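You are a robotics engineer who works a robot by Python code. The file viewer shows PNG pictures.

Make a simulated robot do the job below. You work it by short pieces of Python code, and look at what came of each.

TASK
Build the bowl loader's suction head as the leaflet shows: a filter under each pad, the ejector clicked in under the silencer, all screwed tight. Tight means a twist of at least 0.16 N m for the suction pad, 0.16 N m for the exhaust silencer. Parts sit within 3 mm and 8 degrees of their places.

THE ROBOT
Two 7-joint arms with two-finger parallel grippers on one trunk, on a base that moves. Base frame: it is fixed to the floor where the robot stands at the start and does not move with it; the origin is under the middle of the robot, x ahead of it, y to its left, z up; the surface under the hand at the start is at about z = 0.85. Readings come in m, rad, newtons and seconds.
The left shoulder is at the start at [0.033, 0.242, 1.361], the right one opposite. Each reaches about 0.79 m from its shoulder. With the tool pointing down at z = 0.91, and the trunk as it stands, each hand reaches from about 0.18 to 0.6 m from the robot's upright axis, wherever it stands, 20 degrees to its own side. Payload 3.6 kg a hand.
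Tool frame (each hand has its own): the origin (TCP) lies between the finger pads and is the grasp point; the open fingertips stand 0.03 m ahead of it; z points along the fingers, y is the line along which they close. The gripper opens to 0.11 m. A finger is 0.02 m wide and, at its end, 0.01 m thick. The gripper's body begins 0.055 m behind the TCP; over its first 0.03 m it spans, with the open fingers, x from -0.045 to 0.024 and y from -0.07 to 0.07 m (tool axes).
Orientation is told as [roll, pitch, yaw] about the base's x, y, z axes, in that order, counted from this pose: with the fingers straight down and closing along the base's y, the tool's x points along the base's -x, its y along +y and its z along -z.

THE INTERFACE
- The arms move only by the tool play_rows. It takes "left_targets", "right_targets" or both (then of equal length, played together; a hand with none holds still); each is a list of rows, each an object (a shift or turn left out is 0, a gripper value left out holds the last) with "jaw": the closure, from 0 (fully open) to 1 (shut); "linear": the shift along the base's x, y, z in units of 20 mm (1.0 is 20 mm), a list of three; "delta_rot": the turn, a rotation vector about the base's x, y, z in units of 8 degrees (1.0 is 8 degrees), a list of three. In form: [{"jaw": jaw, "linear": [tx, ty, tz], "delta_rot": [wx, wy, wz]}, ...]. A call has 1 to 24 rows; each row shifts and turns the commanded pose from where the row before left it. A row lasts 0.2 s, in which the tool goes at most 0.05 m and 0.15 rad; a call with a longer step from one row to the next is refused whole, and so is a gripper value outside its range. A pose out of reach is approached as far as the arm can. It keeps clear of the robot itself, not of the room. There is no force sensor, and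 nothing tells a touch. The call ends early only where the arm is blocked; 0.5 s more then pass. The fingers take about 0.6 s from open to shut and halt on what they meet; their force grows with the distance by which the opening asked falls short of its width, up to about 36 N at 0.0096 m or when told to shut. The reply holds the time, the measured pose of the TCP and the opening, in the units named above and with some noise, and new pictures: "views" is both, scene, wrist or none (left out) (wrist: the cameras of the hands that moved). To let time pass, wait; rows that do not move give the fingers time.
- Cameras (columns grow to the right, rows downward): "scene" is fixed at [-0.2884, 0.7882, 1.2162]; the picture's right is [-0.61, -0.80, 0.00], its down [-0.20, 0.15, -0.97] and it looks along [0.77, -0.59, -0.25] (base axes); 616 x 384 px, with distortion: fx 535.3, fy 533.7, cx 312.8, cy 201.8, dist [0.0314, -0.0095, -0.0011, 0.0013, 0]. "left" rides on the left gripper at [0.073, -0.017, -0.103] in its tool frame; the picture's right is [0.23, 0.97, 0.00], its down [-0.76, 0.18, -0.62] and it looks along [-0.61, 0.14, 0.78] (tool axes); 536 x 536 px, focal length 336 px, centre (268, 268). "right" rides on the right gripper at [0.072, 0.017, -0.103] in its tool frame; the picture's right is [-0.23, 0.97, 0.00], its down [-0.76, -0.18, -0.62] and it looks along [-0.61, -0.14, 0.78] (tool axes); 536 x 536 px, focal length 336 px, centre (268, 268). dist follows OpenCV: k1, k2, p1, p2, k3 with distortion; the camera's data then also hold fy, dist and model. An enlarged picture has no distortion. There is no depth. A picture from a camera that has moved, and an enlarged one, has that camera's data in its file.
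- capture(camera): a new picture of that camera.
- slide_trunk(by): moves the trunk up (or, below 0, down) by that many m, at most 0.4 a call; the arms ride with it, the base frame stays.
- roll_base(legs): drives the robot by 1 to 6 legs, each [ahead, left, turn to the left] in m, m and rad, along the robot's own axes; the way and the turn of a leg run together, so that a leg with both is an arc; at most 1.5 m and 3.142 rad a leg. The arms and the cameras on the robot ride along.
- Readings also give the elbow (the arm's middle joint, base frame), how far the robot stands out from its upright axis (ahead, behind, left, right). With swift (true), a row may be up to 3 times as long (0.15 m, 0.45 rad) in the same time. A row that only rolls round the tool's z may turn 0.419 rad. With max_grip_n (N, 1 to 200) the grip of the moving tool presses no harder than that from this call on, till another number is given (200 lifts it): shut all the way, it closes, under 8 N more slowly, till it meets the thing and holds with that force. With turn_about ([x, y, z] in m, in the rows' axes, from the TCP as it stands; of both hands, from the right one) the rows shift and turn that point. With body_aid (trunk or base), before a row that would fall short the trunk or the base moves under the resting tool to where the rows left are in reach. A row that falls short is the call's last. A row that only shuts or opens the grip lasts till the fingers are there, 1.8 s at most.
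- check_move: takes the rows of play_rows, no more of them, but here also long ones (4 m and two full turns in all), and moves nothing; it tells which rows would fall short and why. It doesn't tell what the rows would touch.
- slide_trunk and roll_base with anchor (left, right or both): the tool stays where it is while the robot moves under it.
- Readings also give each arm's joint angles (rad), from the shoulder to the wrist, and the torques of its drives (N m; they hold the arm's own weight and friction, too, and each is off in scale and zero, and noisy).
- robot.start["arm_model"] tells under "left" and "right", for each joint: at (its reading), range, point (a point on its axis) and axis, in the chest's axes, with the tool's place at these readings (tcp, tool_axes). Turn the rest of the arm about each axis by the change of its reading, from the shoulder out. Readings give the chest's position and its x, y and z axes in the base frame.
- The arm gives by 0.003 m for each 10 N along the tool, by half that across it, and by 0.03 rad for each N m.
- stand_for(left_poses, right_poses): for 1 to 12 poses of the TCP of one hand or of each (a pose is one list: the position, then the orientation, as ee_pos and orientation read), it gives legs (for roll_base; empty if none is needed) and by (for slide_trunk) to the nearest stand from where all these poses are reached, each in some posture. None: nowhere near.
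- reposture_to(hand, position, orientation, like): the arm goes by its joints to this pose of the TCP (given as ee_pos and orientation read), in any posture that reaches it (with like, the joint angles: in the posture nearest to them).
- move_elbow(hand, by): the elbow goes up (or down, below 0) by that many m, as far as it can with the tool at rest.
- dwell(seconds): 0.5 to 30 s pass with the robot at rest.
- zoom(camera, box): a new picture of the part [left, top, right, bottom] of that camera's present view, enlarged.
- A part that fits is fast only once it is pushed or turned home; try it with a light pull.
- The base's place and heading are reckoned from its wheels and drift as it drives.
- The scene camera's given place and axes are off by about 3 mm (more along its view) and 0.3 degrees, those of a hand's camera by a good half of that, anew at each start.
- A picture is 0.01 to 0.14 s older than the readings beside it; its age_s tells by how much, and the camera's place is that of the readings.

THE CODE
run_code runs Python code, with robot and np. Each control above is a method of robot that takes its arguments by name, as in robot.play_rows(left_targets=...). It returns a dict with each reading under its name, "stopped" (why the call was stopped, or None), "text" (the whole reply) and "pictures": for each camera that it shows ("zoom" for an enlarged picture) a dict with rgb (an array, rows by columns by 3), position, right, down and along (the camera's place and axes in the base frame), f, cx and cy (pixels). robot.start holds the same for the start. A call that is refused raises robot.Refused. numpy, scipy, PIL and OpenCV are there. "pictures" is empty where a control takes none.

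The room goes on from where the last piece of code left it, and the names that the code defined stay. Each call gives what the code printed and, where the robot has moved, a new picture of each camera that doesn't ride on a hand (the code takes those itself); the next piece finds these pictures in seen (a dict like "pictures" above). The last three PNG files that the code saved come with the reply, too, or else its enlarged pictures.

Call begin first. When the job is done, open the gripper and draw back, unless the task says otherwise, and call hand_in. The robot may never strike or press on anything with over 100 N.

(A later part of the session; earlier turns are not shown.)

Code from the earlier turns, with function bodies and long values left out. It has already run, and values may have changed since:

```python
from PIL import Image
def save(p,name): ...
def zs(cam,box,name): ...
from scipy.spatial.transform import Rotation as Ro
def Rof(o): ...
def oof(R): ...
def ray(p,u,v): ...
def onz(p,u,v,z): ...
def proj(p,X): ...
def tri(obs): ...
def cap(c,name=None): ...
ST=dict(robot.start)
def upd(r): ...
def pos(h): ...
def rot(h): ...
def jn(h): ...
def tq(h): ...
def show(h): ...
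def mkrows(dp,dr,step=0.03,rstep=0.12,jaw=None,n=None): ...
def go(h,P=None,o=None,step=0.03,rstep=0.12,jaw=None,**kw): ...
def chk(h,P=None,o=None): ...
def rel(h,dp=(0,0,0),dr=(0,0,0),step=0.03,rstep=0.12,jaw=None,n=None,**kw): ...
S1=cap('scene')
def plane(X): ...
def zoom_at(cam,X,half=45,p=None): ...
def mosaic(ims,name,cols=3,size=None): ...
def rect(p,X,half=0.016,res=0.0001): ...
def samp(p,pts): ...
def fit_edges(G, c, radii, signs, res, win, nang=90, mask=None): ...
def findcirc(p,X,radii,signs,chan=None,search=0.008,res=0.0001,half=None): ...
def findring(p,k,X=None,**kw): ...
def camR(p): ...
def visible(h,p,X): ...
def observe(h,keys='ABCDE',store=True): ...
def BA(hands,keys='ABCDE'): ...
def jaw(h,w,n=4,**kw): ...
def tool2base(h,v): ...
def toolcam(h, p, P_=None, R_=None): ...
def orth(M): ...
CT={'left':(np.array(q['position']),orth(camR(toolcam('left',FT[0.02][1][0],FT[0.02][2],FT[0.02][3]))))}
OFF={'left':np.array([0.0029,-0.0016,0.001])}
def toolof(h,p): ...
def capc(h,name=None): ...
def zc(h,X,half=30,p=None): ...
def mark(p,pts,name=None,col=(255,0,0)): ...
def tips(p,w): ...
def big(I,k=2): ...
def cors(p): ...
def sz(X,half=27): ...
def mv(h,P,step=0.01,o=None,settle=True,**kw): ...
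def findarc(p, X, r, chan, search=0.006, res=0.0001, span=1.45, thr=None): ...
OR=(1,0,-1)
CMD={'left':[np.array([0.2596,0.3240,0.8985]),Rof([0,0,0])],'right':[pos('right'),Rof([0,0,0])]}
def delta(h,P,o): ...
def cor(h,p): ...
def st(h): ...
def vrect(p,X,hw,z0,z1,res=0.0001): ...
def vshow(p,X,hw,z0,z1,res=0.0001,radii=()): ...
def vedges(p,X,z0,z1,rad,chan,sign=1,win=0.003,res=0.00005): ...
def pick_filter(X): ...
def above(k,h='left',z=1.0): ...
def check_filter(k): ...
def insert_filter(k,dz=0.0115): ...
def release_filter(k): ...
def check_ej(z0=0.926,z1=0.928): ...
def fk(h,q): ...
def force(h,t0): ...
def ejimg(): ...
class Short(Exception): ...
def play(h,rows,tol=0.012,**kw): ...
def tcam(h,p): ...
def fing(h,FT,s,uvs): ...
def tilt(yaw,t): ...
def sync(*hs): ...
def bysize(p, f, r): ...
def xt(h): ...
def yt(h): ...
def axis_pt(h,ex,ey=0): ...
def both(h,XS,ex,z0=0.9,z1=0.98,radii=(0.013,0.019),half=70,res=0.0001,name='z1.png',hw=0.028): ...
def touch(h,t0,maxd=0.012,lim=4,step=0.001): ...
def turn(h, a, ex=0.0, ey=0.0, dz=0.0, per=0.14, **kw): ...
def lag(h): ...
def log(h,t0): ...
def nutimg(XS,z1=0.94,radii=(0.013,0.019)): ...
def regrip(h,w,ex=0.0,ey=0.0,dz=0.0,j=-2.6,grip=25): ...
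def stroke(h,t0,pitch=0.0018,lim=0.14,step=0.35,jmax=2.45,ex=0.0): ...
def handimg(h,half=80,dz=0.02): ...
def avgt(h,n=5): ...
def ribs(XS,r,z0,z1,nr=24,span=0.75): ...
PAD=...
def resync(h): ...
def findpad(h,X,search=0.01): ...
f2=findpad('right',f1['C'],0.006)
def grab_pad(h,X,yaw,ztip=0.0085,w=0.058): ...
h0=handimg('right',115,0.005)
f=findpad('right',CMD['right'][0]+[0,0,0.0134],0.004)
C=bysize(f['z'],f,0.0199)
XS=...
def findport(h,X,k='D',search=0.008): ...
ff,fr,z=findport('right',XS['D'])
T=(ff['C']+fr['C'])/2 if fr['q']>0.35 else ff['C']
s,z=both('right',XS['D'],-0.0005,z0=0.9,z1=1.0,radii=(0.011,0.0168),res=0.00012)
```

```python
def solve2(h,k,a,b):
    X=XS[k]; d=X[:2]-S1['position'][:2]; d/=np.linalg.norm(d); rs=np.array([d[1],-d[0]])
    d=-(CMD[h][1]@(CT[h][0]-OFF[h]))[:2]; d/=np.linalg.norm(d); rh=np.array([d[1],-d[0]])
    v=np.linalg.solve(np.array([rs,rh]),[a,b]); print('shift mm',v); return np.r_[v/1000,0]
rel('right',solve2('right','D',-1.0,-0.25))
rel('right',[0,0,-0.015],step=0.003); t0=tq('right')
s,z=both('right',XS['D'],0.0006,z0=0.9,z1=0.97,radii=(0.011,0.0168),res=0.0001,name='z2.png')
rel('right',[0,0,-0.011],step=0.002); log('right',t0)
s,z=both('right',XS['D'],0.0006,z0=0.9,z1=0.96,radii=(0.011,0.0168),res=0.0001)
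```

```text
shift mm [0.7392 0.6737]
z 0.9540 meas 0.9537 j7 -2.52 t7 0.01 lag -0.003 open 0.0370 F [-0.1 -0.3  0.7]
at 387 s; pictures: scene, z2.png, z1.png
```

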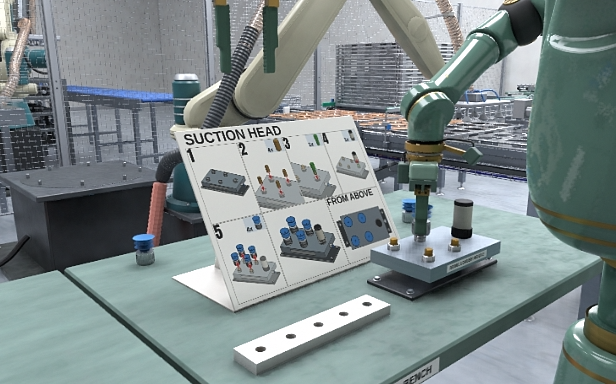

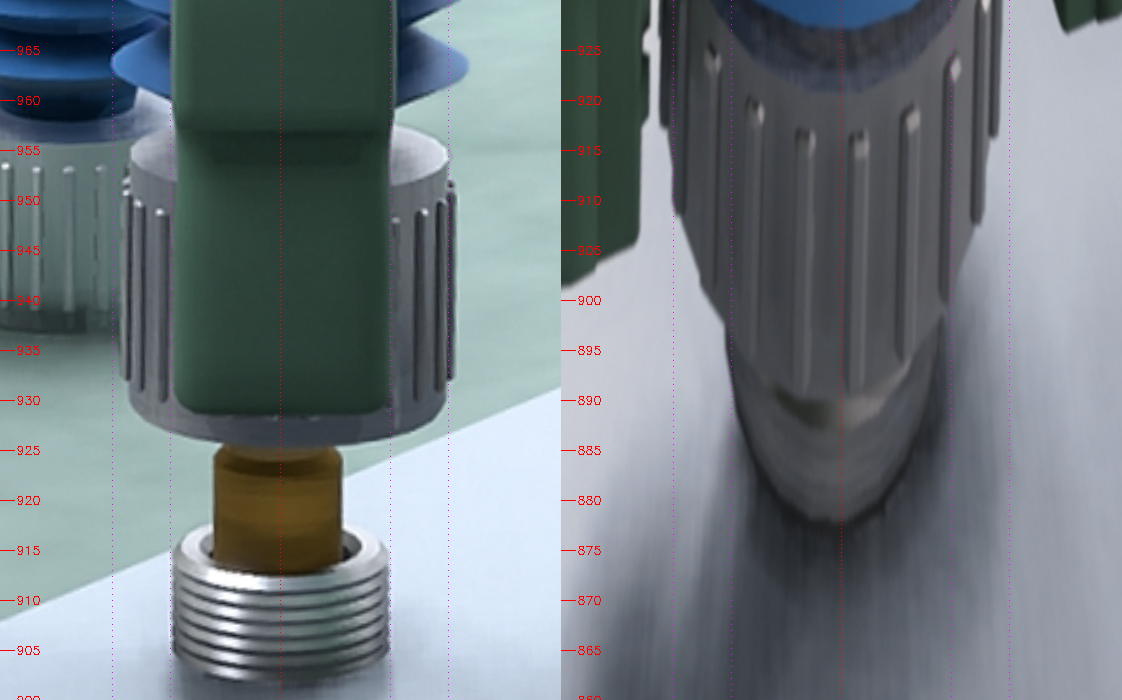

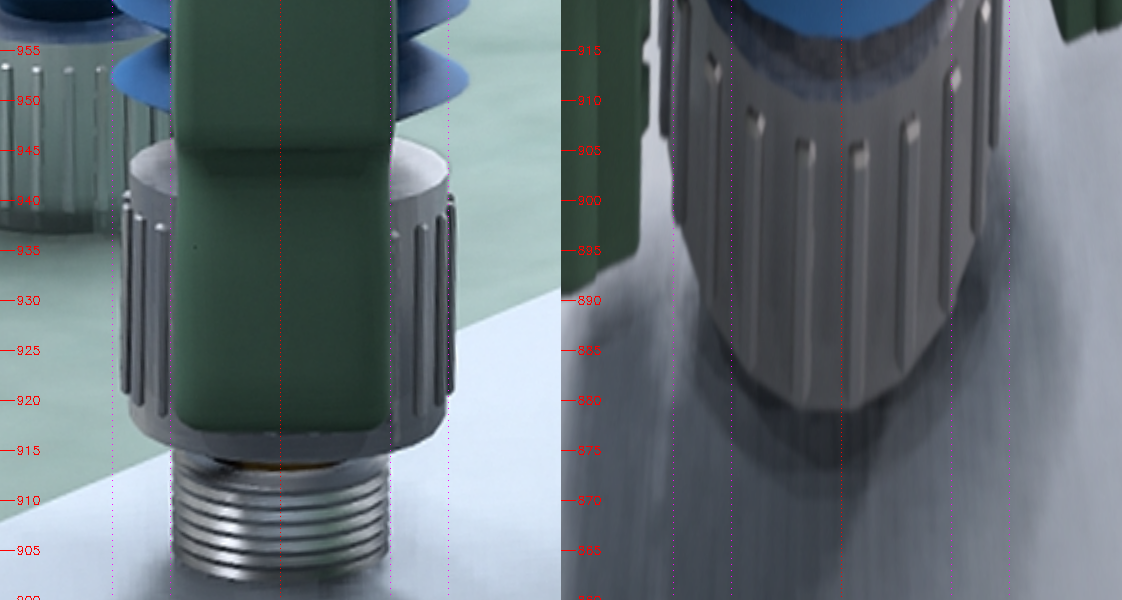

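```python
rel('right',solve2('right','D',-0.6,0.2))
touch('right',t0,lim=3.5); s,z=both('right',XS['D'],0.0006,z0=0.9,z1=0.96,radii=(0.011,0.0168),res=0.0001)
```

```text
shift mm [0.682  0.1344]
0.953 0.9522 [-0.3 -0.2  0.5]
0.952 0.9514 [-0.5  0.1 -0.7]
0.951 0.9515 [-0.3 -0.1 -0.7]
0.95 0.951 [-0.  -0.3 -0.6]
0.949 0.9481 [-0.1  0.2 -1.4]
0.948 0.9482 [-0.2 -0.6  1.7]
0.947 0.947 [ 0.   0.7 -1.2]
0.946 0.9466 [-0.7  0.  -1. ]
0.945 0.9467 [ 0.9 -1.6 -0.8]
0.944 0.9466 [ 0.1 -0.8 -6.3]
at 393 s; pictures: scene, z1.png
```

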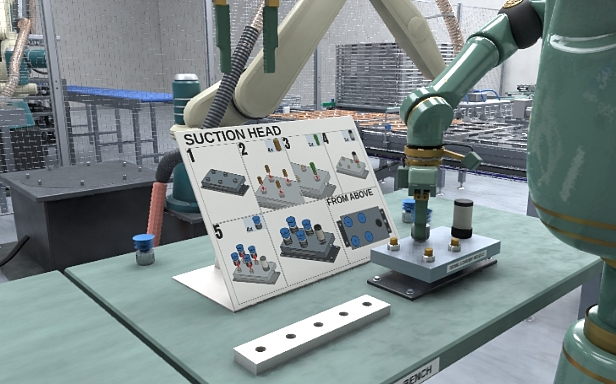

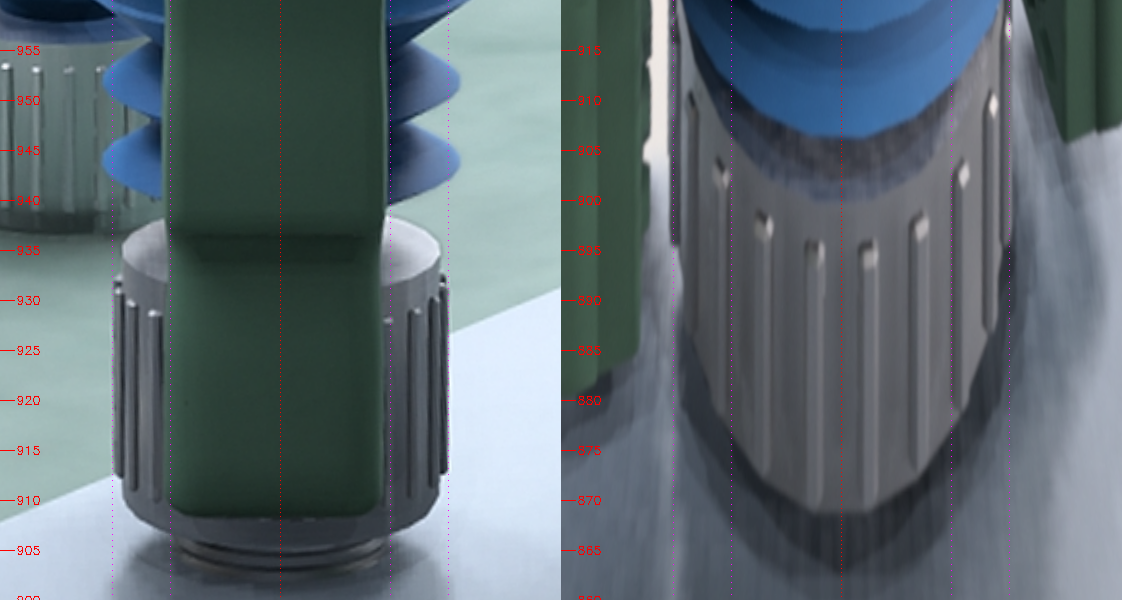

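```python
def padimg(k): return nutimg(XS[k],0.945,(0.011,0.0168))
def first_stroke(h,k,t0,ex):
    ims=[padimg(k)]
    hit=stroke(h,t0,pitch=0.0016,step=0.42,ex=ex,jmax=2.3,lim=0.15); ims.append(padimg(k))
    rel(h,[0,0,0.003],step=0.001); log(h,t0); ims.append(padimg(k)); rel(h,[0,0,-0.003],step=0.001); log(h,t0)
    mosaic(ims,'z1.png'); return hit
print(first_stroke('right','D',t0,0.0006))
```

```text
z 0.9439 meas 0.9465 j7 -2.14 t7 0.08 lag -0.000 open 0.0367 F [-0.7 -1.1 -2.9]
z 0.9438 meas 0.9451 j7 -1.75 t7 0.11 lag 0.002 open 0.0367 F [ 0.7 -2.3  0.6]
z 0.9437 meas 0.9450 j7 -1.36 t7 0.06 lag 0.001 open 0.0367 F [ 0.2 -3.   0. ]
z 0.9436 meas 0.9448 j7 -0.97 t7 0.04 lag -0.000 open 0.0367 F [-0.8 -2.4 -0.1]
z 0.9435 meas 0.9453 j7 -0.61 t7 -0.02 lag -0.001 open 0.0367 F [-1.2 -2.7  0.3]
z 0.9434 meas 0.9451 j7 -0.24 t7 0.07 lag -0.000 open 0.0367 F [-1.1 -1.6 -1.4]
z 0.9433 meas 0.9440 j7 0.14 t7 0.03 lag -0.001 open 0.0367 F [-1.7 -2.   1.4]
z 0.9431 meas 0.9439 j7 0.56 t7 0.07 lag -0.003 open 0.0367 F [-2.  -1.6 -0.6]
z 0.9430 meas 0.9452 j7 0.96 t7 0.01 lag -0.001 open 0.0367 F [-1.3 -2.2  1.2]
z 0.9429 meas 0.9450 j7 1.41 t7 0.04 lag -0.003 open 0.0367 F [-1.4 -2.   0.1]
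z 0.9428 meas 0.9448 j7 1.80 t7 0.05 lag -0.003 open 0.0367 F [-3.9  0.  -0.1]
z 0.9427 meas 0.9448 j7 2.25 t7 0.00 lag -0.007 open 0.0367 F [-3.6 -0.6  2.3]
z 0.9426 meas 0.9451 j7 2.60 t7 0.04 lag -0.004 open 0.0367 F [-3.3 -1.8  3.7]
z 0.9456 meas 0.9451 j7 2.60 t7 0.00 lag -0.007 open 0.0367 F [-4.  -3.6  9.8]
z 0.9426 meas 0.9451 j7 2.60 t7 -0.01 lag -0.007 open 0.0367 F [-3.5 -1.9  3.4]
False
at 408 s; pictures: scene, z1.png
```

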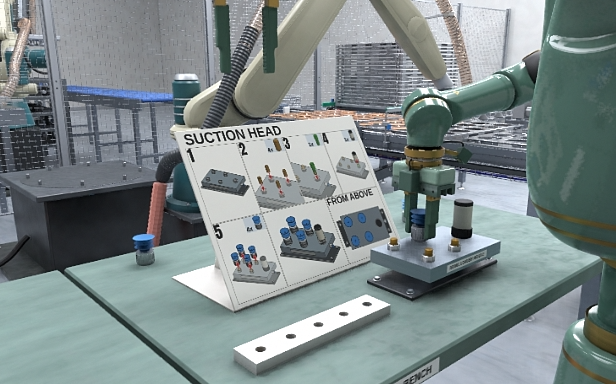

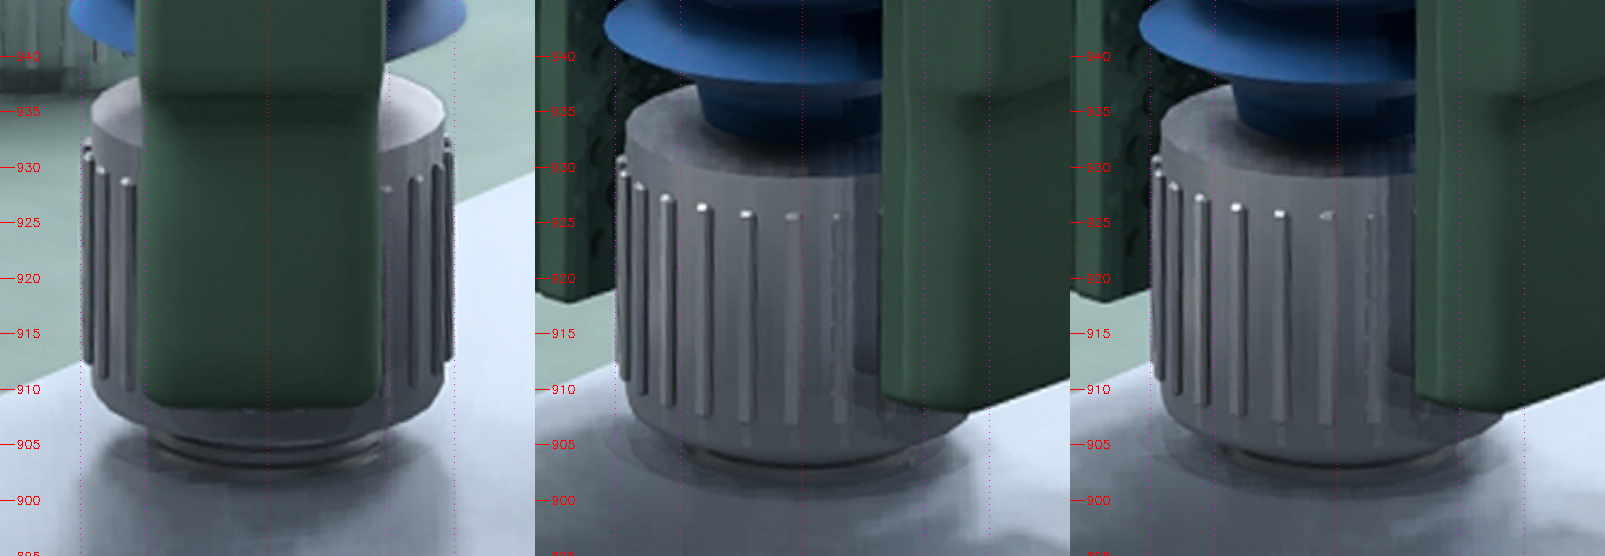

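```python
def stroke2(h,pitch=0.0016,lim=0.135,step=0.24,jmax=2.45):
    sg=1 if h=='right' else -1; T=[]
    while sg*jn(h)[6]<jmax:
        turn(h,step,dz=-pitch*step/6.283,per=0.12); t=sg*tq(h)[6]; T.append(t)
        if t>lim:
            print(' t7',np.round(T,2)); return True
    print(' t7',np.round(T,2)); return False
def rundown(h,k,ex=0.0,n=4,grip=9):
    ims=[]
    for i in range(n):
        regrip(h,0.054,ex=ex if i==0 else 0,grip=grip); t0=tq(h); log(h,t0)
        hit=stroke2(h); log(h,t0); ims.append(padimg(k))
        if hit: break
    mosaic(ims,'z1.png',cols=4); return hit
print(rundown('right','D',0.0006)); st('right')
```

```text
z 0.9426 meas 0.9449 j7 -2.59 t7 -0.08 lag -0.004 open 0.0372 F [0. 0. 0.]
 t7 [ 0.03  0.06  0.03 -0.01  0.03  0.07  0.06  0.04  0.04  0.04 -0.01  0.03 -0.02 -0.03  0.    0.    0.08  0.05  0.09 -0.04  0.04  0.02  0.06]
z 0.9412 meas 0.9428 j7 2.55 t7 0.06 lag -0.006 open 0.0372 F [-0.8  3.1  9.4]
z 0.9412 meas 0.9444 j7 -2.58 t7 -0.08 lag -0.005 open 0.0383 F [0. 0. 0.]
 t7 [ 0.07  0.07 -0.01  0.02  0.07  0.02  0.03  0.01 -0.01  0.    0.    0.01  0.01  0.01  0.06  0.01  0.05 -0.02 -0.02 -0.02  0.04  0.02  0.08]
z 0.9398 meas 0.9426 j7 2.58 t7 0.08 lag -0.009 open 0.0375 F [-3.8  0.9  6.5]
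z 0.9398 meas 0.9443 j7 -2.60 t7 -0.02 lag -0.008 open 0.0373 F [0. 0. 0.]
 t7 [-0.02  0.    0.01  0.07  0.02  0.07  0.02  0.01  0.18]
z 0.9392 meas 0.9440 j7 -0.53 t7 0.18 lag -0.009 open 0.0371 F [-0.4  1.4  3. ]
True
right t 470.2 cmd [0.3491 0.0626 0.9392] [ 0.     0.    -1.321] err mm [-0.5  0.2  4.8] mrad [-5.  1. -9.] open 0.0371 tq [16.78  0.2   5.74 -0.47 -0.36  0.14  0.18]
at 470 s; pictures: scene, z1.png
```

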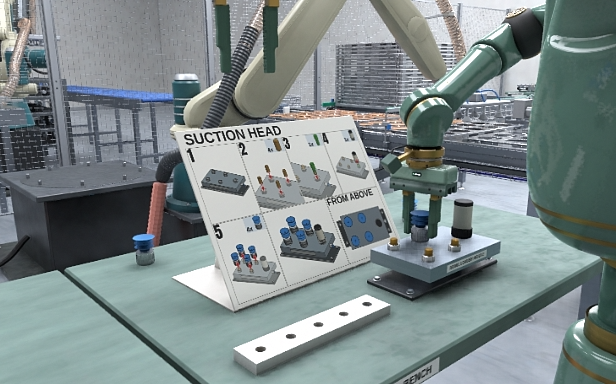

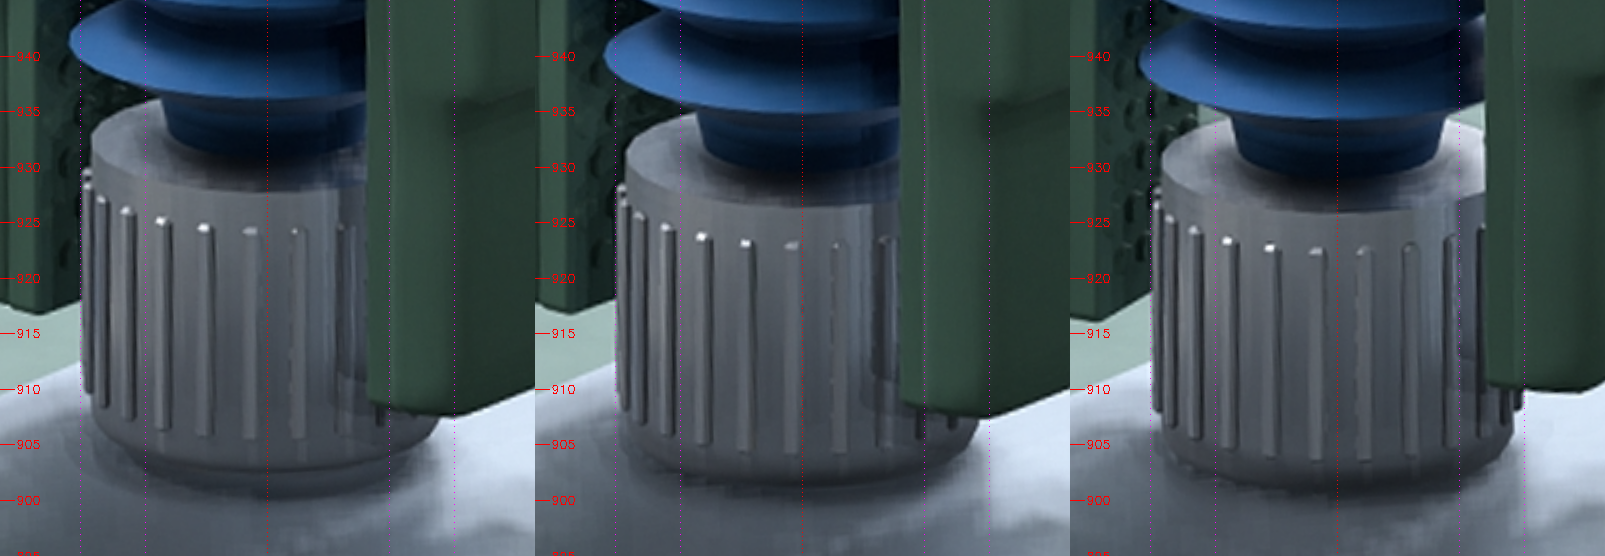

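```python
def tighten(h,k,goal=0.31,grip=20,n=12):
    sg=1 if h=='right' else -1
    play(h,[{'jaw':1.0},{},{}],max_grip_n=grip); last=ribs(XS[k],0.0165,0.909,0.924); tot=0
    for i in range(n):
        turn(h,0.04); m=avgt(h,4); r_=ribs(XS[k],0.0165,0.909,0.924); d=(r_-last+0.1309)%0.2618-0.1309; last=r_; tot+=d
        print(i,'t7 %.3f sd %.3f turned %.3f total %.3f lag %.3f'%(sg*m[0],m[1],d,tot,lag(h)),ST[h+'_opening'])
        if sg*m[0]>goal: break
    Image.fromarray(padimg(k)).save('z1.png')
tighten('right','D')
```

```text
0 t7 0.213 sd 0.013 turned 0.036 total 0.036 lag -0.007 0.0369
1 t7 0.190 sd 0.037 turned 0.037 total 0.073 lag -0.004 0.0369
2 t7 0.242 sd 0.011 turned 0.033 total 0.107 lag -0.001 0.0369
3 t7 0.268 sd 0.028 turned 0.041 total 0.148 lag -0.002 0.0369
4 t7 0.263 sd 0.018 turned 0.034 total 0.182 lag 0.003 0.0369
5 t7 0.268 sd 0.023 turned 0.043 total 0.225 lag -0.003 0.0369
6 t7 0.500 sd 0.007 turned 0.022 total 0.247 lag 0.011 0.0369
at 489 s; pictures: scene, z1.png
```

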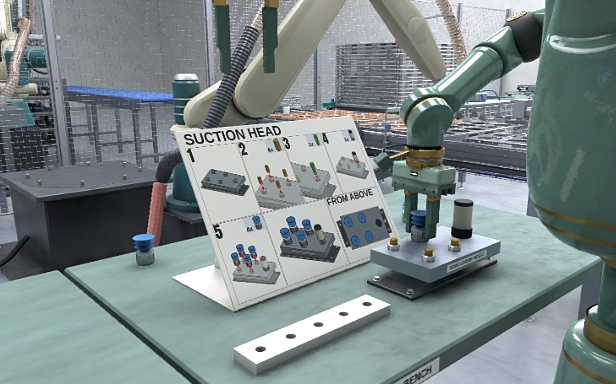

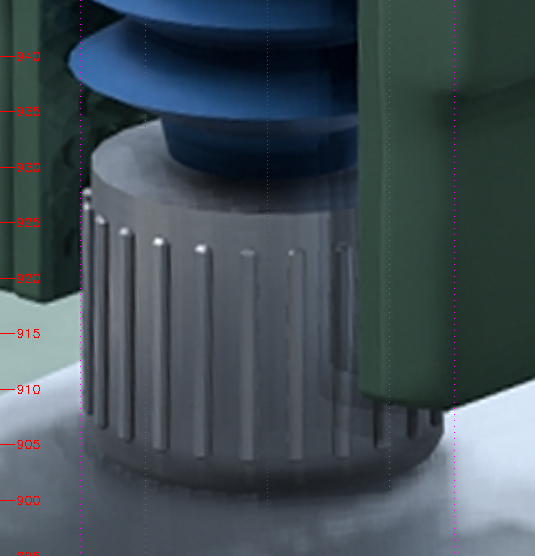

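```python
def leave(h,k):
    r0=ribs(XS[k],0.0165,0.909,0.924); jaw(h,0.055); print('ribs',r0,ribs(XS[k],0.0165,0.909,0.924))
    rel(h,[0,0,0.125],step=0.015); st(h)
def resync_p(h):
    p=cap(h); P2,_=toolof(h,p); d=(pos(h)+P2)/2-CMD[h][0]; CMD[h][0]=CMD[h][0]+d; print('resync',np.round(d*1000,1))
leave('right','D'); resync_p('right')
go('right',[0.45,-0.15,1.08],[0,0,-0.3]); st('right')
r=upd(robot.roll_base(legs=[[0,0,0.3]],anchor='right')); print(ST['robot x, y, heading']); sync()
go('right',[0.565,-0.147,1.02],[0,0,-0.3]); st('right'); show('right')
f1=findpad('right',PAD[1],0.012); save(f1['z'],'z1.png')
chk('right',[0.57,-0.147,0.887],[0,0,-0.3])
```

```text
ribs 0.1095910600895789 0.10478648389758771
right t 492.1 cmd [0.3491 0.0626 1.0642] [ 0.     0.    -1.601] err mm [ 1.2 -0.6  6.4] mrad [ -5.   1. -18.] open 0.0549 tq [16.52 -0.26  6.75  0.03  0.01 -0.18 -0.05]
resync [ 1.3 -0.2  7. ]
right t 494.8 cmd [ 0.45 -0.15  1.08] [ 0.   0.  -0.3] err mm [-1.4  1.5 -2.6] mrad [  3.   0. -14.] open 0.0549 tq [17.65 -0.52  6.01 -0.53 -0.18 -0.13  0.02]
[-0.002, 0.0025, 0.327]
right t 499.2 cmd [ 0.565 -0.147  1.02 ] [ 0.   0.  -0.3] err mm [ 0.3 -0.6 -1.8] mrad [ 1.  5. -5.] open 0.0549 tq [16.66  0.59  5.67 -0.65 -0.1  -0.23  0.03]
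right t 499.2 pos [ 0.5653 -0.1476  1.0182] ori [-0.001  0.005 -0.305] open 0.0549 q [ 1.646  0.782 -2.159  1.452 -1.789  1.203 -2.21 ] tq [16.66  0.59  5.67 -0.65 -0.1  -0.23  0.03]
pad [ 0.5699 -0.1507  0.903 ] 0.019888167760714066 1.0
every row is in reach
at 499 s; pictures: scene, z1.png
```

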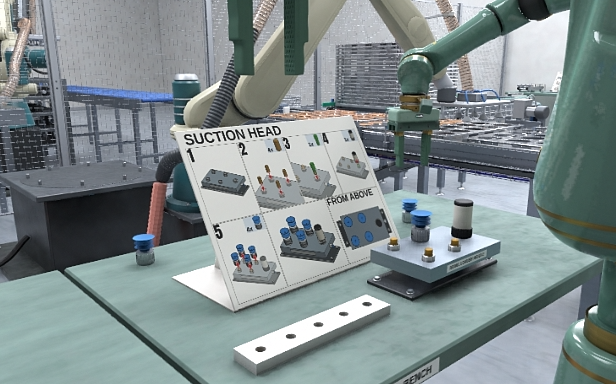

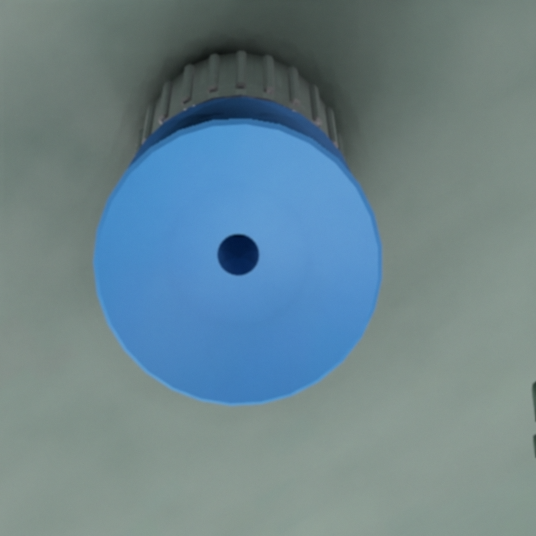

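```python
RL=0.0197
def grab_pad(h,X,yaw,ztip=0.0085,w=0.056):
    go(h,[X[0],X[1],0.945],[0,0,yaw],step=0.012,jaw=1-w/0.11)
    f=findpad(h,X,0.006); assert f['q']>0.8; C=bysize(f['z'],f,RL); print('by size',C); assert abs(C[2]-0.903)<0.006
    go(h,[C[0],C[1],C[2]+0.012],step=0.008)
    f=findpad(h,C,0.004); assert f['q']>0.7; C=bysize(f['z'],f,RL); print('by size',C); assert abs(C[2]-0.903)<0.006
    go(h,[C[0],C[1],C[2]-0.053+ztip+0.03],step=0.006); st(h)
    f=findpad(h,C,0.004); C2=bysize(f['z'],f,RL); print('by size',C2,'off',CMD[h][1].T@(C2-CMD[h][0]))
    if f['q']>0.8 and 0.0005<np.linalg.norm((C2-CMD[h][0])[:2])<0.003: rel(h,np.r_[(C2-CMD[h][0])[:2],0])
    h0=handimg(h,115,0.005)
    play(h,[{'jaw':1.0}],max_grip_n=10); play(h,[{'jaw':1.0},{}],max_grip_n=20); st(h); assert 0.035<ST[h+'_opening']<0.040
    rel(h,[0,0,0.02],step=0.005)
    mosaic([h0,handimg(h,115,0.005)],'z3.png')
def psi(k): d=XS[k][:2]-S1['position'][:2]; return float(np.arctan2(d[0],-d[1]))
def over_port(h,k,yaw,z=1.06,ex=0.0):
    go(h,[XS[k][0]-0.001,XS[k][1]-0.001,z],[0,0,yaw]); st(h); show(h)
    ff,fr,zz=findport(h,XS[k],search=0.012); mosaic([zz,ff['vis'],fr['vis']],'z2.png')
    assert ff['q']>0.7
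    T=(ff['C']+fr['C'])/2 if fr['q']>0.35 else ff['C']
    go(h,np.r_[(T-ex*xt(h))[:2],0.98],step=0.012); st(h)
    return both(h,XS[k],ex,z0=0.9,z1=0.98,radii=(0.011,0.0168),res=0.0001)
grab_pad('right',f1['C'],-0.3)
go('right',[0.56,-0.15,1.07],step=0.025); go('right',[0.38,-0.03,1.07],[0,0,0.3]); print(psi('B'))
chk('right',[XS['B'][0],XS['B'][1],0.94],[0,0,psi('B')])
s,z=over_port('right','B',psi('B'))
```

```text
pad [ 0.5689 -0.1514  0.903 ] 0.01966919961363569 1.0
by size [ 0.569  -0.1515  0.9028]
pad [ 0.5697 -0.1509  0.9028] 0.019583386739161573 1.0
by size [ 0.5701 -0.1511  0.9021]
right t 503.5 cmd [ 0.5701 -0.1511  0.8876] [ 0.   0.  -0.3] err mm [ 0.4  1.4 -0.5] mrad [-0.  6.  0.] open 0.0558 tq [17.35  1.84  4.59 -0.84 -0.14 -0.24  0.07]
pad [ 0.5687 -0.1523  0.9021] 0.019604587826228387 0.8666666666666667
by size [ 0.569  -0.1525  0.9017] off [ 0.0007 -0.0016 -0.0141]
right t 506.3 cmd [ 0.569  -0.1525  0.8876] [ 0.   0.  -0.3] err mm [ 1.7 -1.2 -0.9] mrad [-2.  7.  0.] open 0.0373 tq [17.28  1.05  4.01 -1.01 -0.02 -0.13 -0.02]
0.6593593644697154
every row is in reach
right t 512.8 cmd [0.2754 0.0585 1.06  ] [0.     0.     0.6594] err mm [-3.2  3.4 -2.1] mrad [-4.  2. -2.] open 0.0373 tq [13.52  1.31  6.18 -0.01  0.09 -0.22 -0.06]
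right t 512.8 pos [0.2722 0.0619 1.0579] ori [-0.002  0.004  0.657] open 0.0373 q [ 1.691  0.208 -2.063  2.117 -2.122  1.325 -1.915] tq [13.52  1.31  6.18 -0.01  0.09 -0.22 -0.06]
filter [0.2771 0.0537 0.9238] 0.006454404273183745 1.0 ring [0.2772 0.054  0.915 ] [0.0081 0.01  ] 0.7777777777777778
right t 514.6 cmd [0.2772 0.0539 0.98  ] [0.     0.     0.6594] err mm [0.1 1.5 0.1] mrad [-1.  6. -3.] open 0.0373 tq [14.74  0.85  5.9   1.32 -0.06 -0.2   0.02]
at 515 s; pictures: scene, z3.png, z2.png, z1.png
```

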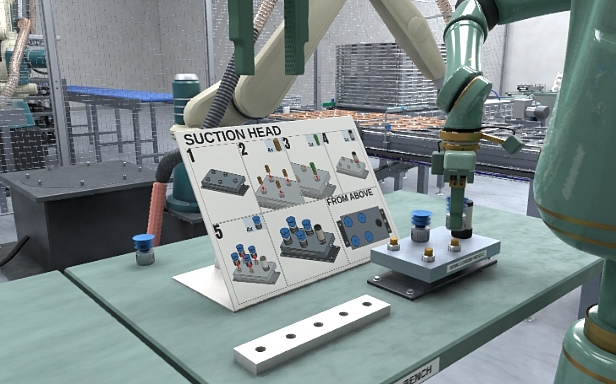

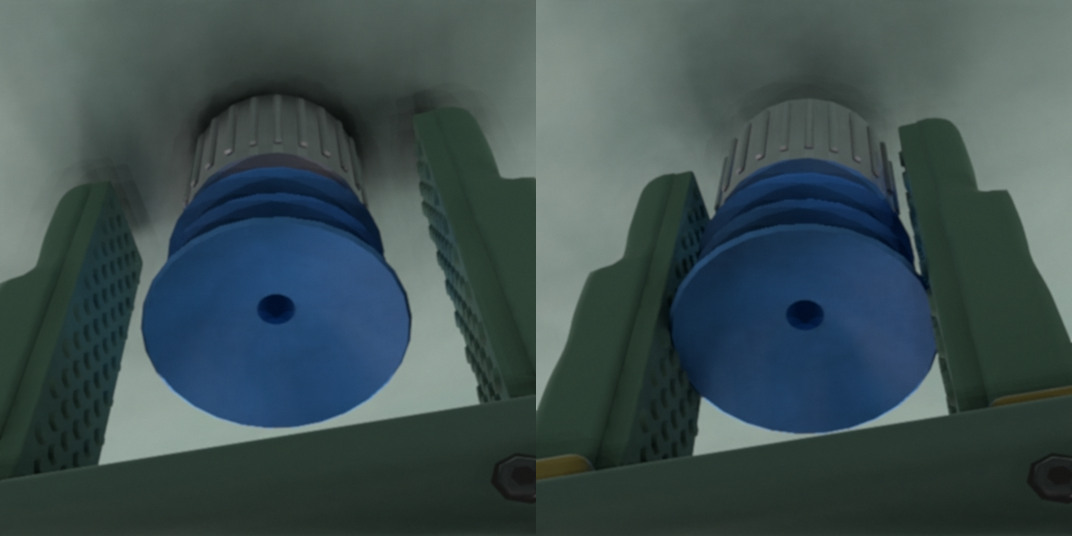

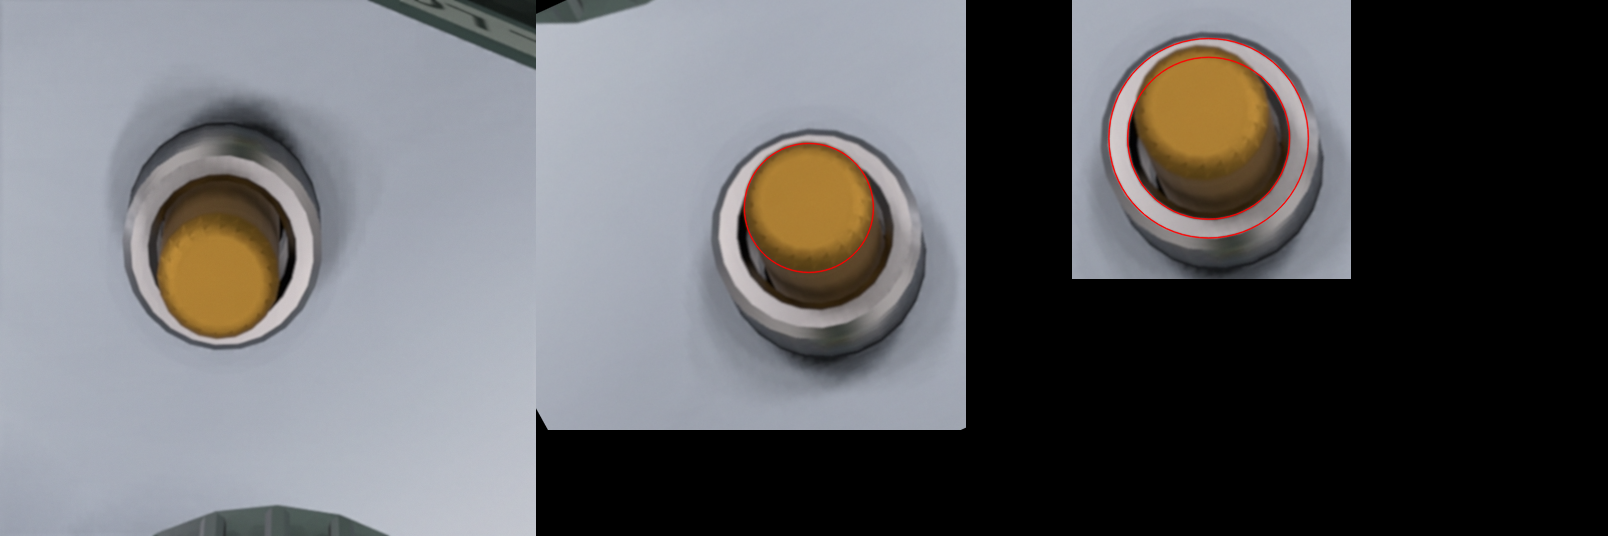

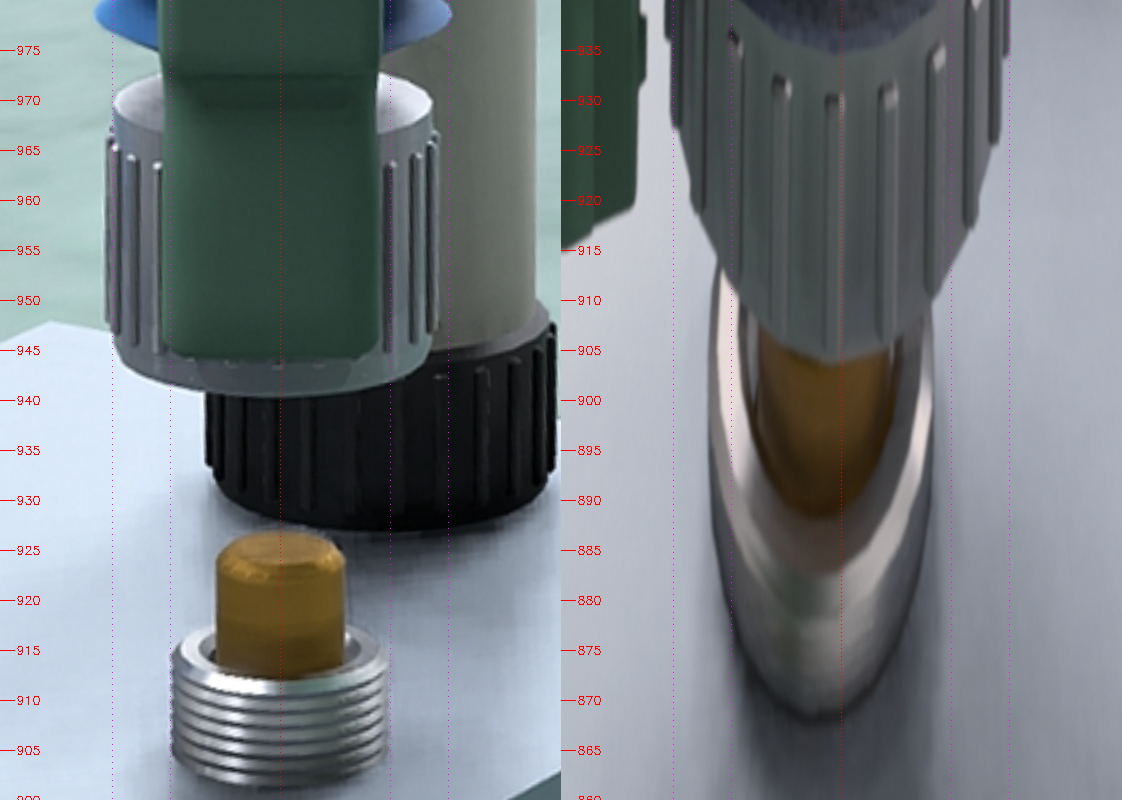

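```python
def chk2(h,k,ex,z1=0.97,name='z1.png'): return both(h,XS[k],ex,z0=0.9,z1=z1,radii=(0.011,0.0168),res=0.0001,name=name)
rel('right',solve2('right','B',0.8,-1.5)); rel('right',[0,0,-0.012],step=0.003); t0=tq('right'); st('right')
s,z=chk2('right','B',0.0002)
```

```text
shift mm [-1.6935  0.879 ]
right t 516.2 cmd [0.2755 0.0547 0.968 ] [0.     0.     0.6594] err mm [ 0.1 -0.   0.4] mrad [-2.  5. -3.] open 0.0373 tq [14.09  0.    5.23  1.5  -0.06 -0.25  0.02]
at 516 s; pictures: scene, z1.png
```

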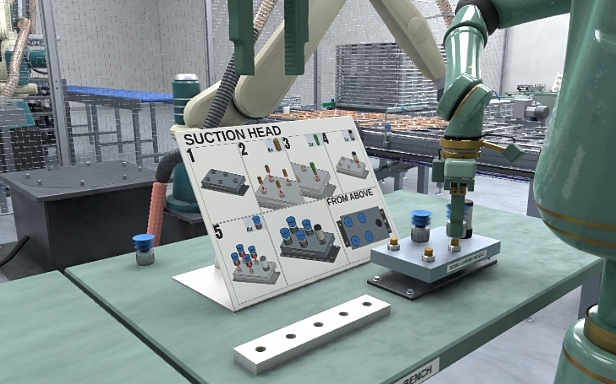

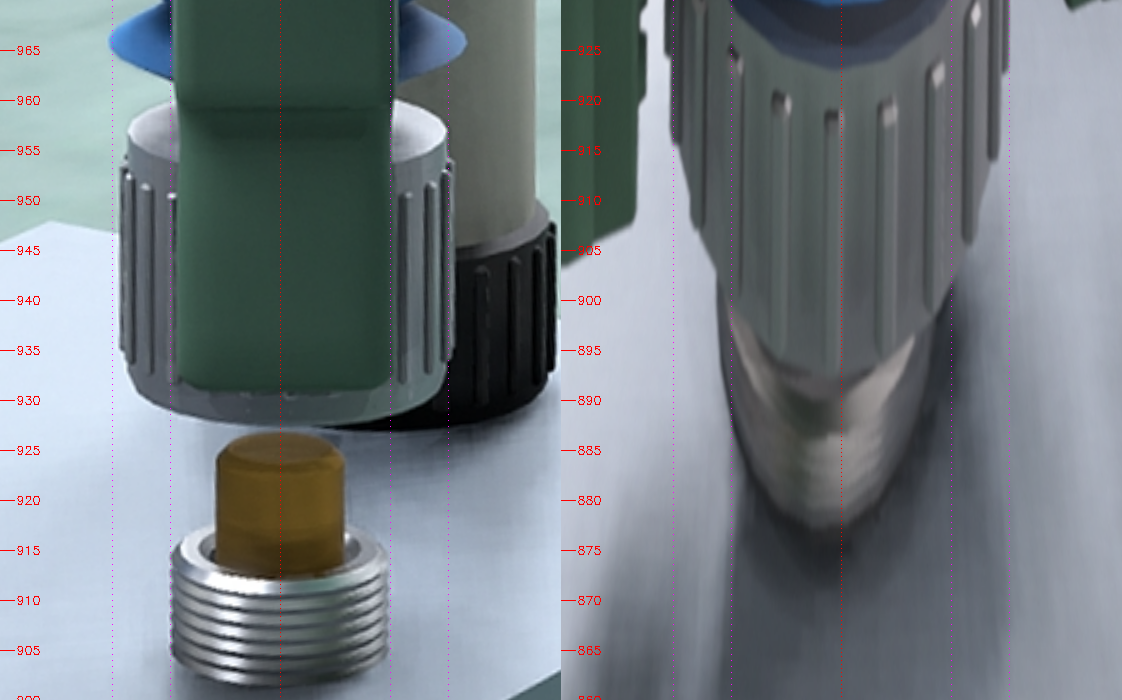

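```python
rel('right',solve2('right','B',-0.55,-0.4)); rel('right',[0,0,-0.014],step=0.002); log('right',t0); t0=tq('right')
s,z=chk2('right','B',0.0002,0.96,'z2.png')
touch('right',t0,lim=3.5,maxd=0.013); s,z=chk2('right','B',0.0002,0.96)
```

```text
shift mm [0.263  0.5585]
z 0.9540 meas 0.9553 j7 -1.87 t7 0.06 lag -0.003 open 0.0373 F [-0.3  0.5 -0. ]
0.953 0.9533 [0.4 0.  0.8]
0.952 0.9519 [-0.1 -0.6  0.6]
0.951 0.9515 [ 0.  -0.1  0.6]
0.95 0.9497 [ 0.1 -0.1 -0.2]
0.949 0.9491 [ 0.  -0.4  0.8]
0.948 0.9485 [ 0.9 -1.5 -1.1]
0.947 0.9481 [ 1.1 -0.9 -1.1]
0.946 0.9458 [ 0.7 -2.8  0.9]
0.945 0.9458 [ 0.9 -2.  -4. ]
at 523 s; pictures: scene, z2.png, z1.png
```

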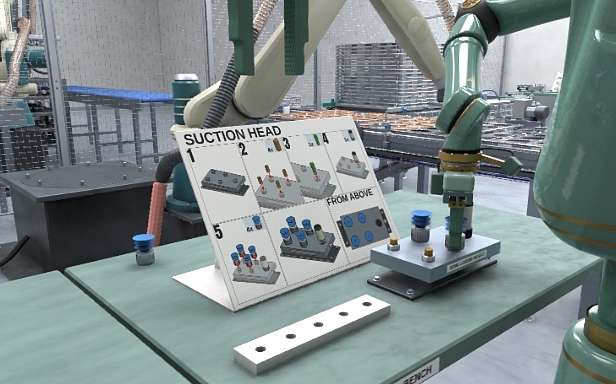

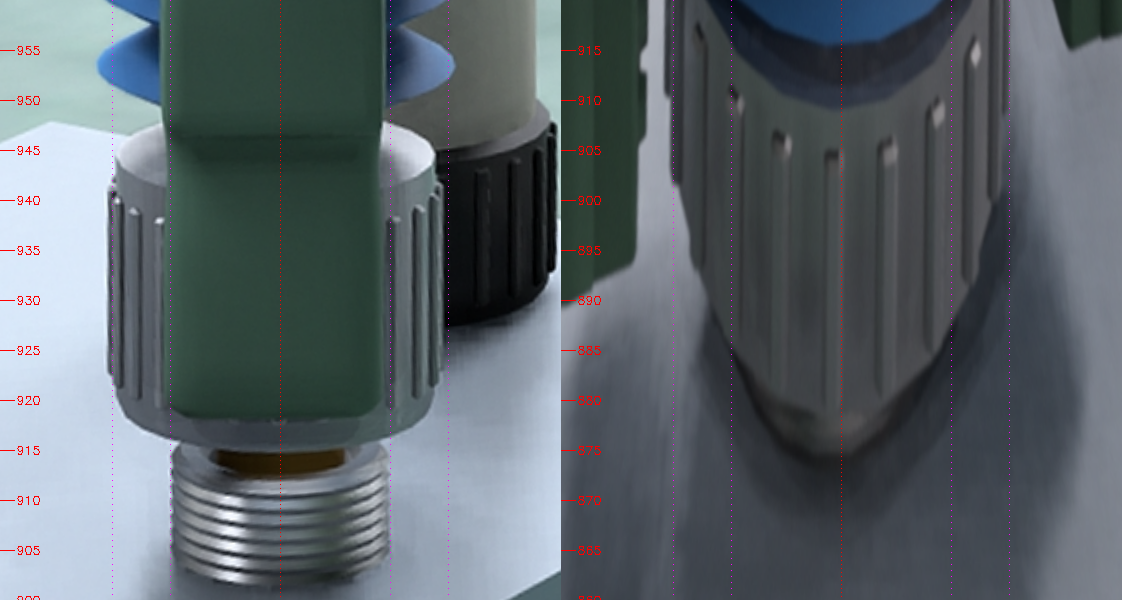

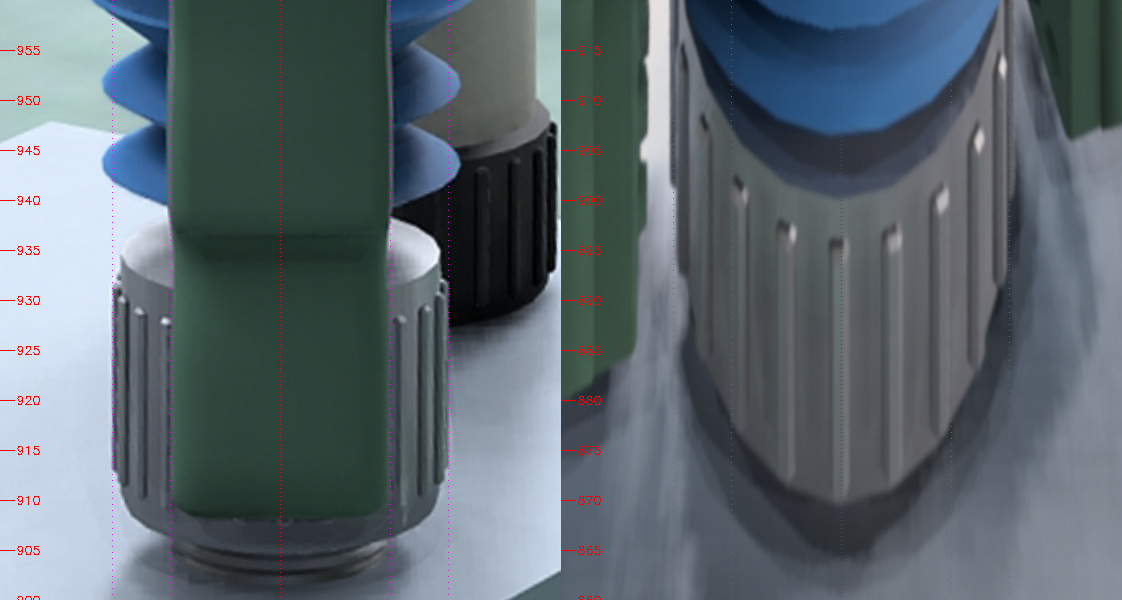

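```python
rel('right',[-0.0002,0.0003,0])
print(first_stroke('right','B',t0,0.0001))
```

```text
z 0.9449 meas 0.9457 j7 -1.51 t7 0.05 lag -0.000 open 0.0373 F [-1.4 -1.9 -0.1]
z 0.9448 meas 0.9456 j7 -1.17 t7 0.06 lag 0.001 open 0.0373 F [ 0.6 -3.4  0.4]
z 0.9447 meas 0.9455 j7 -0.82 t7 0.02 lag -0.002 open 0.0373 F [-0.4 -4.2  2. ]
z 0.9446 meas 0.9464 j7 -0.47 t7 -0.03 lag -0.001 open 0.0373 F [-2.1 -1.9  0.9]
z 0.9445 meas 0.9463 j7 -0.11 t7 0.08 lag 0.003 open 0.0373 F [0.1 0.4 1.9]
z 0.9444 meas 0.9462 j7 0.29 t7 0.05 lag -0.001 open 0.0373 F [ 0.6 -0.9  1.7]
z 0.9443 meas 0.9461 j7 0.72 t7 -0.01 lag -0.003 open 0.0373 F [-0.7 -0.1  1.4]
z 0.9441 meas 0.9453 j7 1.14 t7 0.02 lag -0.001 open 0.0373 F [ 1.4 -1.   1.9]
z 0.9440 meas 0.9452 j7 1.57 t7 -0.03 lag -0.002 open 0.0373 F [ 1.8 -1.8  4.1]
z 0.9439 meas 0.9451 j7 1.97 t7 0.03 lag -0.002 open 0.0373 F [ 1.1 -1.7  4.4]
z 0.9438 meas 0.9450 j7 2.34 t7 0.05 lag 0.000 open 0.0373 F [ 1.9 -1.3  2.3]
z 0.9468 meas 0.9450 j7 2.35 t7 0.03 lag 0.000 open 0.0373 F [ 1.6 -3.7 11.7]
z 0.9438 meas 0.9450 j7 2.35 t7 -0.01 lag -0.001 open 0.0373 F [ 0.4 -3.1  3.8]
False
at 537 s; pictures: scene, z1.png
```

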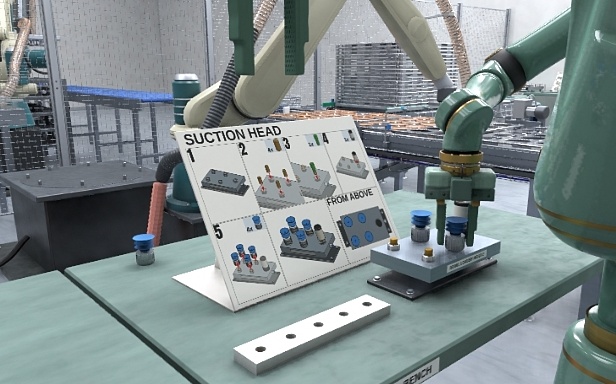

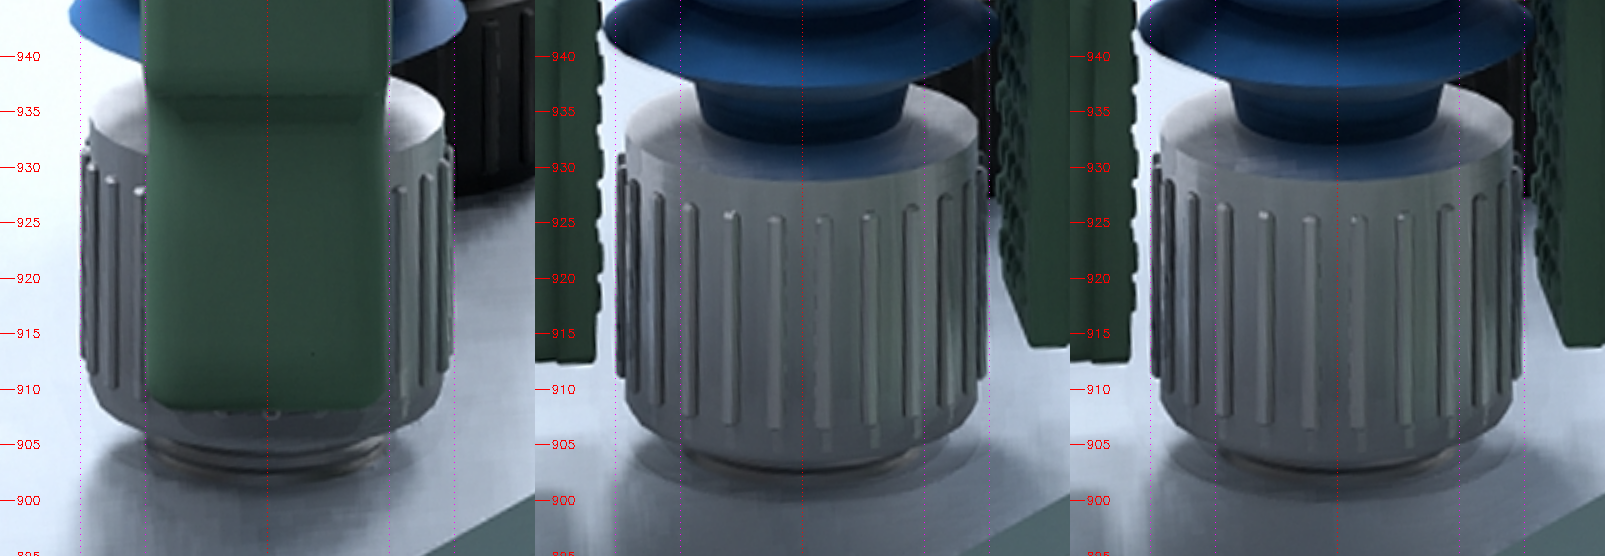

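```python
print(rundown('right','B')); st('right')
```

```text
z 0.9438 meas 0.9439 j7 -2.54 t7 0.02 lag 0.002 open 0.0372 F [0. 0. 0.]
 t7 [ 0.07  0.03  0.01  0.09  0.04  0.02  0.    0.03 -0.01  0.02 -0.01  0.02  0.06  0.03 -0.03  0.02  0.04  0.04 -0.03  0.04  0.01  0.06  0.03  0.  ]
z 0.9424 meas 0.9438 j7 2.61 t7 0.00 lag -0.005 open 0.0369 F [-1.   3.6 13.3]
z 0.9424 meas 0.9454 j7 -2.55 t7 0.07 lag -0.005 open 0.0366 F [0. 0. 0.]
 t7 [ 0.06  0.01  0.05  0.02  0.03  0.04  0.04  0.03 -0.01  0.08  0.04  0.02  0.04  0.06 -0.06  0.02  0.03 -0.03  0.    0.12 -0.04 -0.02  0.    0.05]
z 0.9409 meas 0.9436 j7 2.57 t7 0.05 lag -0.006 open 0.0365 F [-1.   2.8 12.1]
z 0.9409 meas 0.9445 j7 -2.55 t7 -0.02 lag -0.004 open 0.0370 F [0. 0. 0.]
 t7 [ 0.03 -0.05  0.05  0.06  0.02  0.01  0.    0.02  0.02  0.15]
z 0.9403 meas 0.9446 j7 -0.56 t7 0.15 lag -0.008 open 0.0369 F [-3.3  1.5  5.9]
True
right t 601.3 cmd [0.2754 0.0556 0.9403] [ 0.      0.     -0.8576] err mm [0.1 1.4 4.3] mrad [ 0. -4. -8.] open 0.0369 tq [14.14 -0.06  6.91  2.55 -0.3  -0.24  0.15]
at 601 s; pictures: scene, z1.png
```

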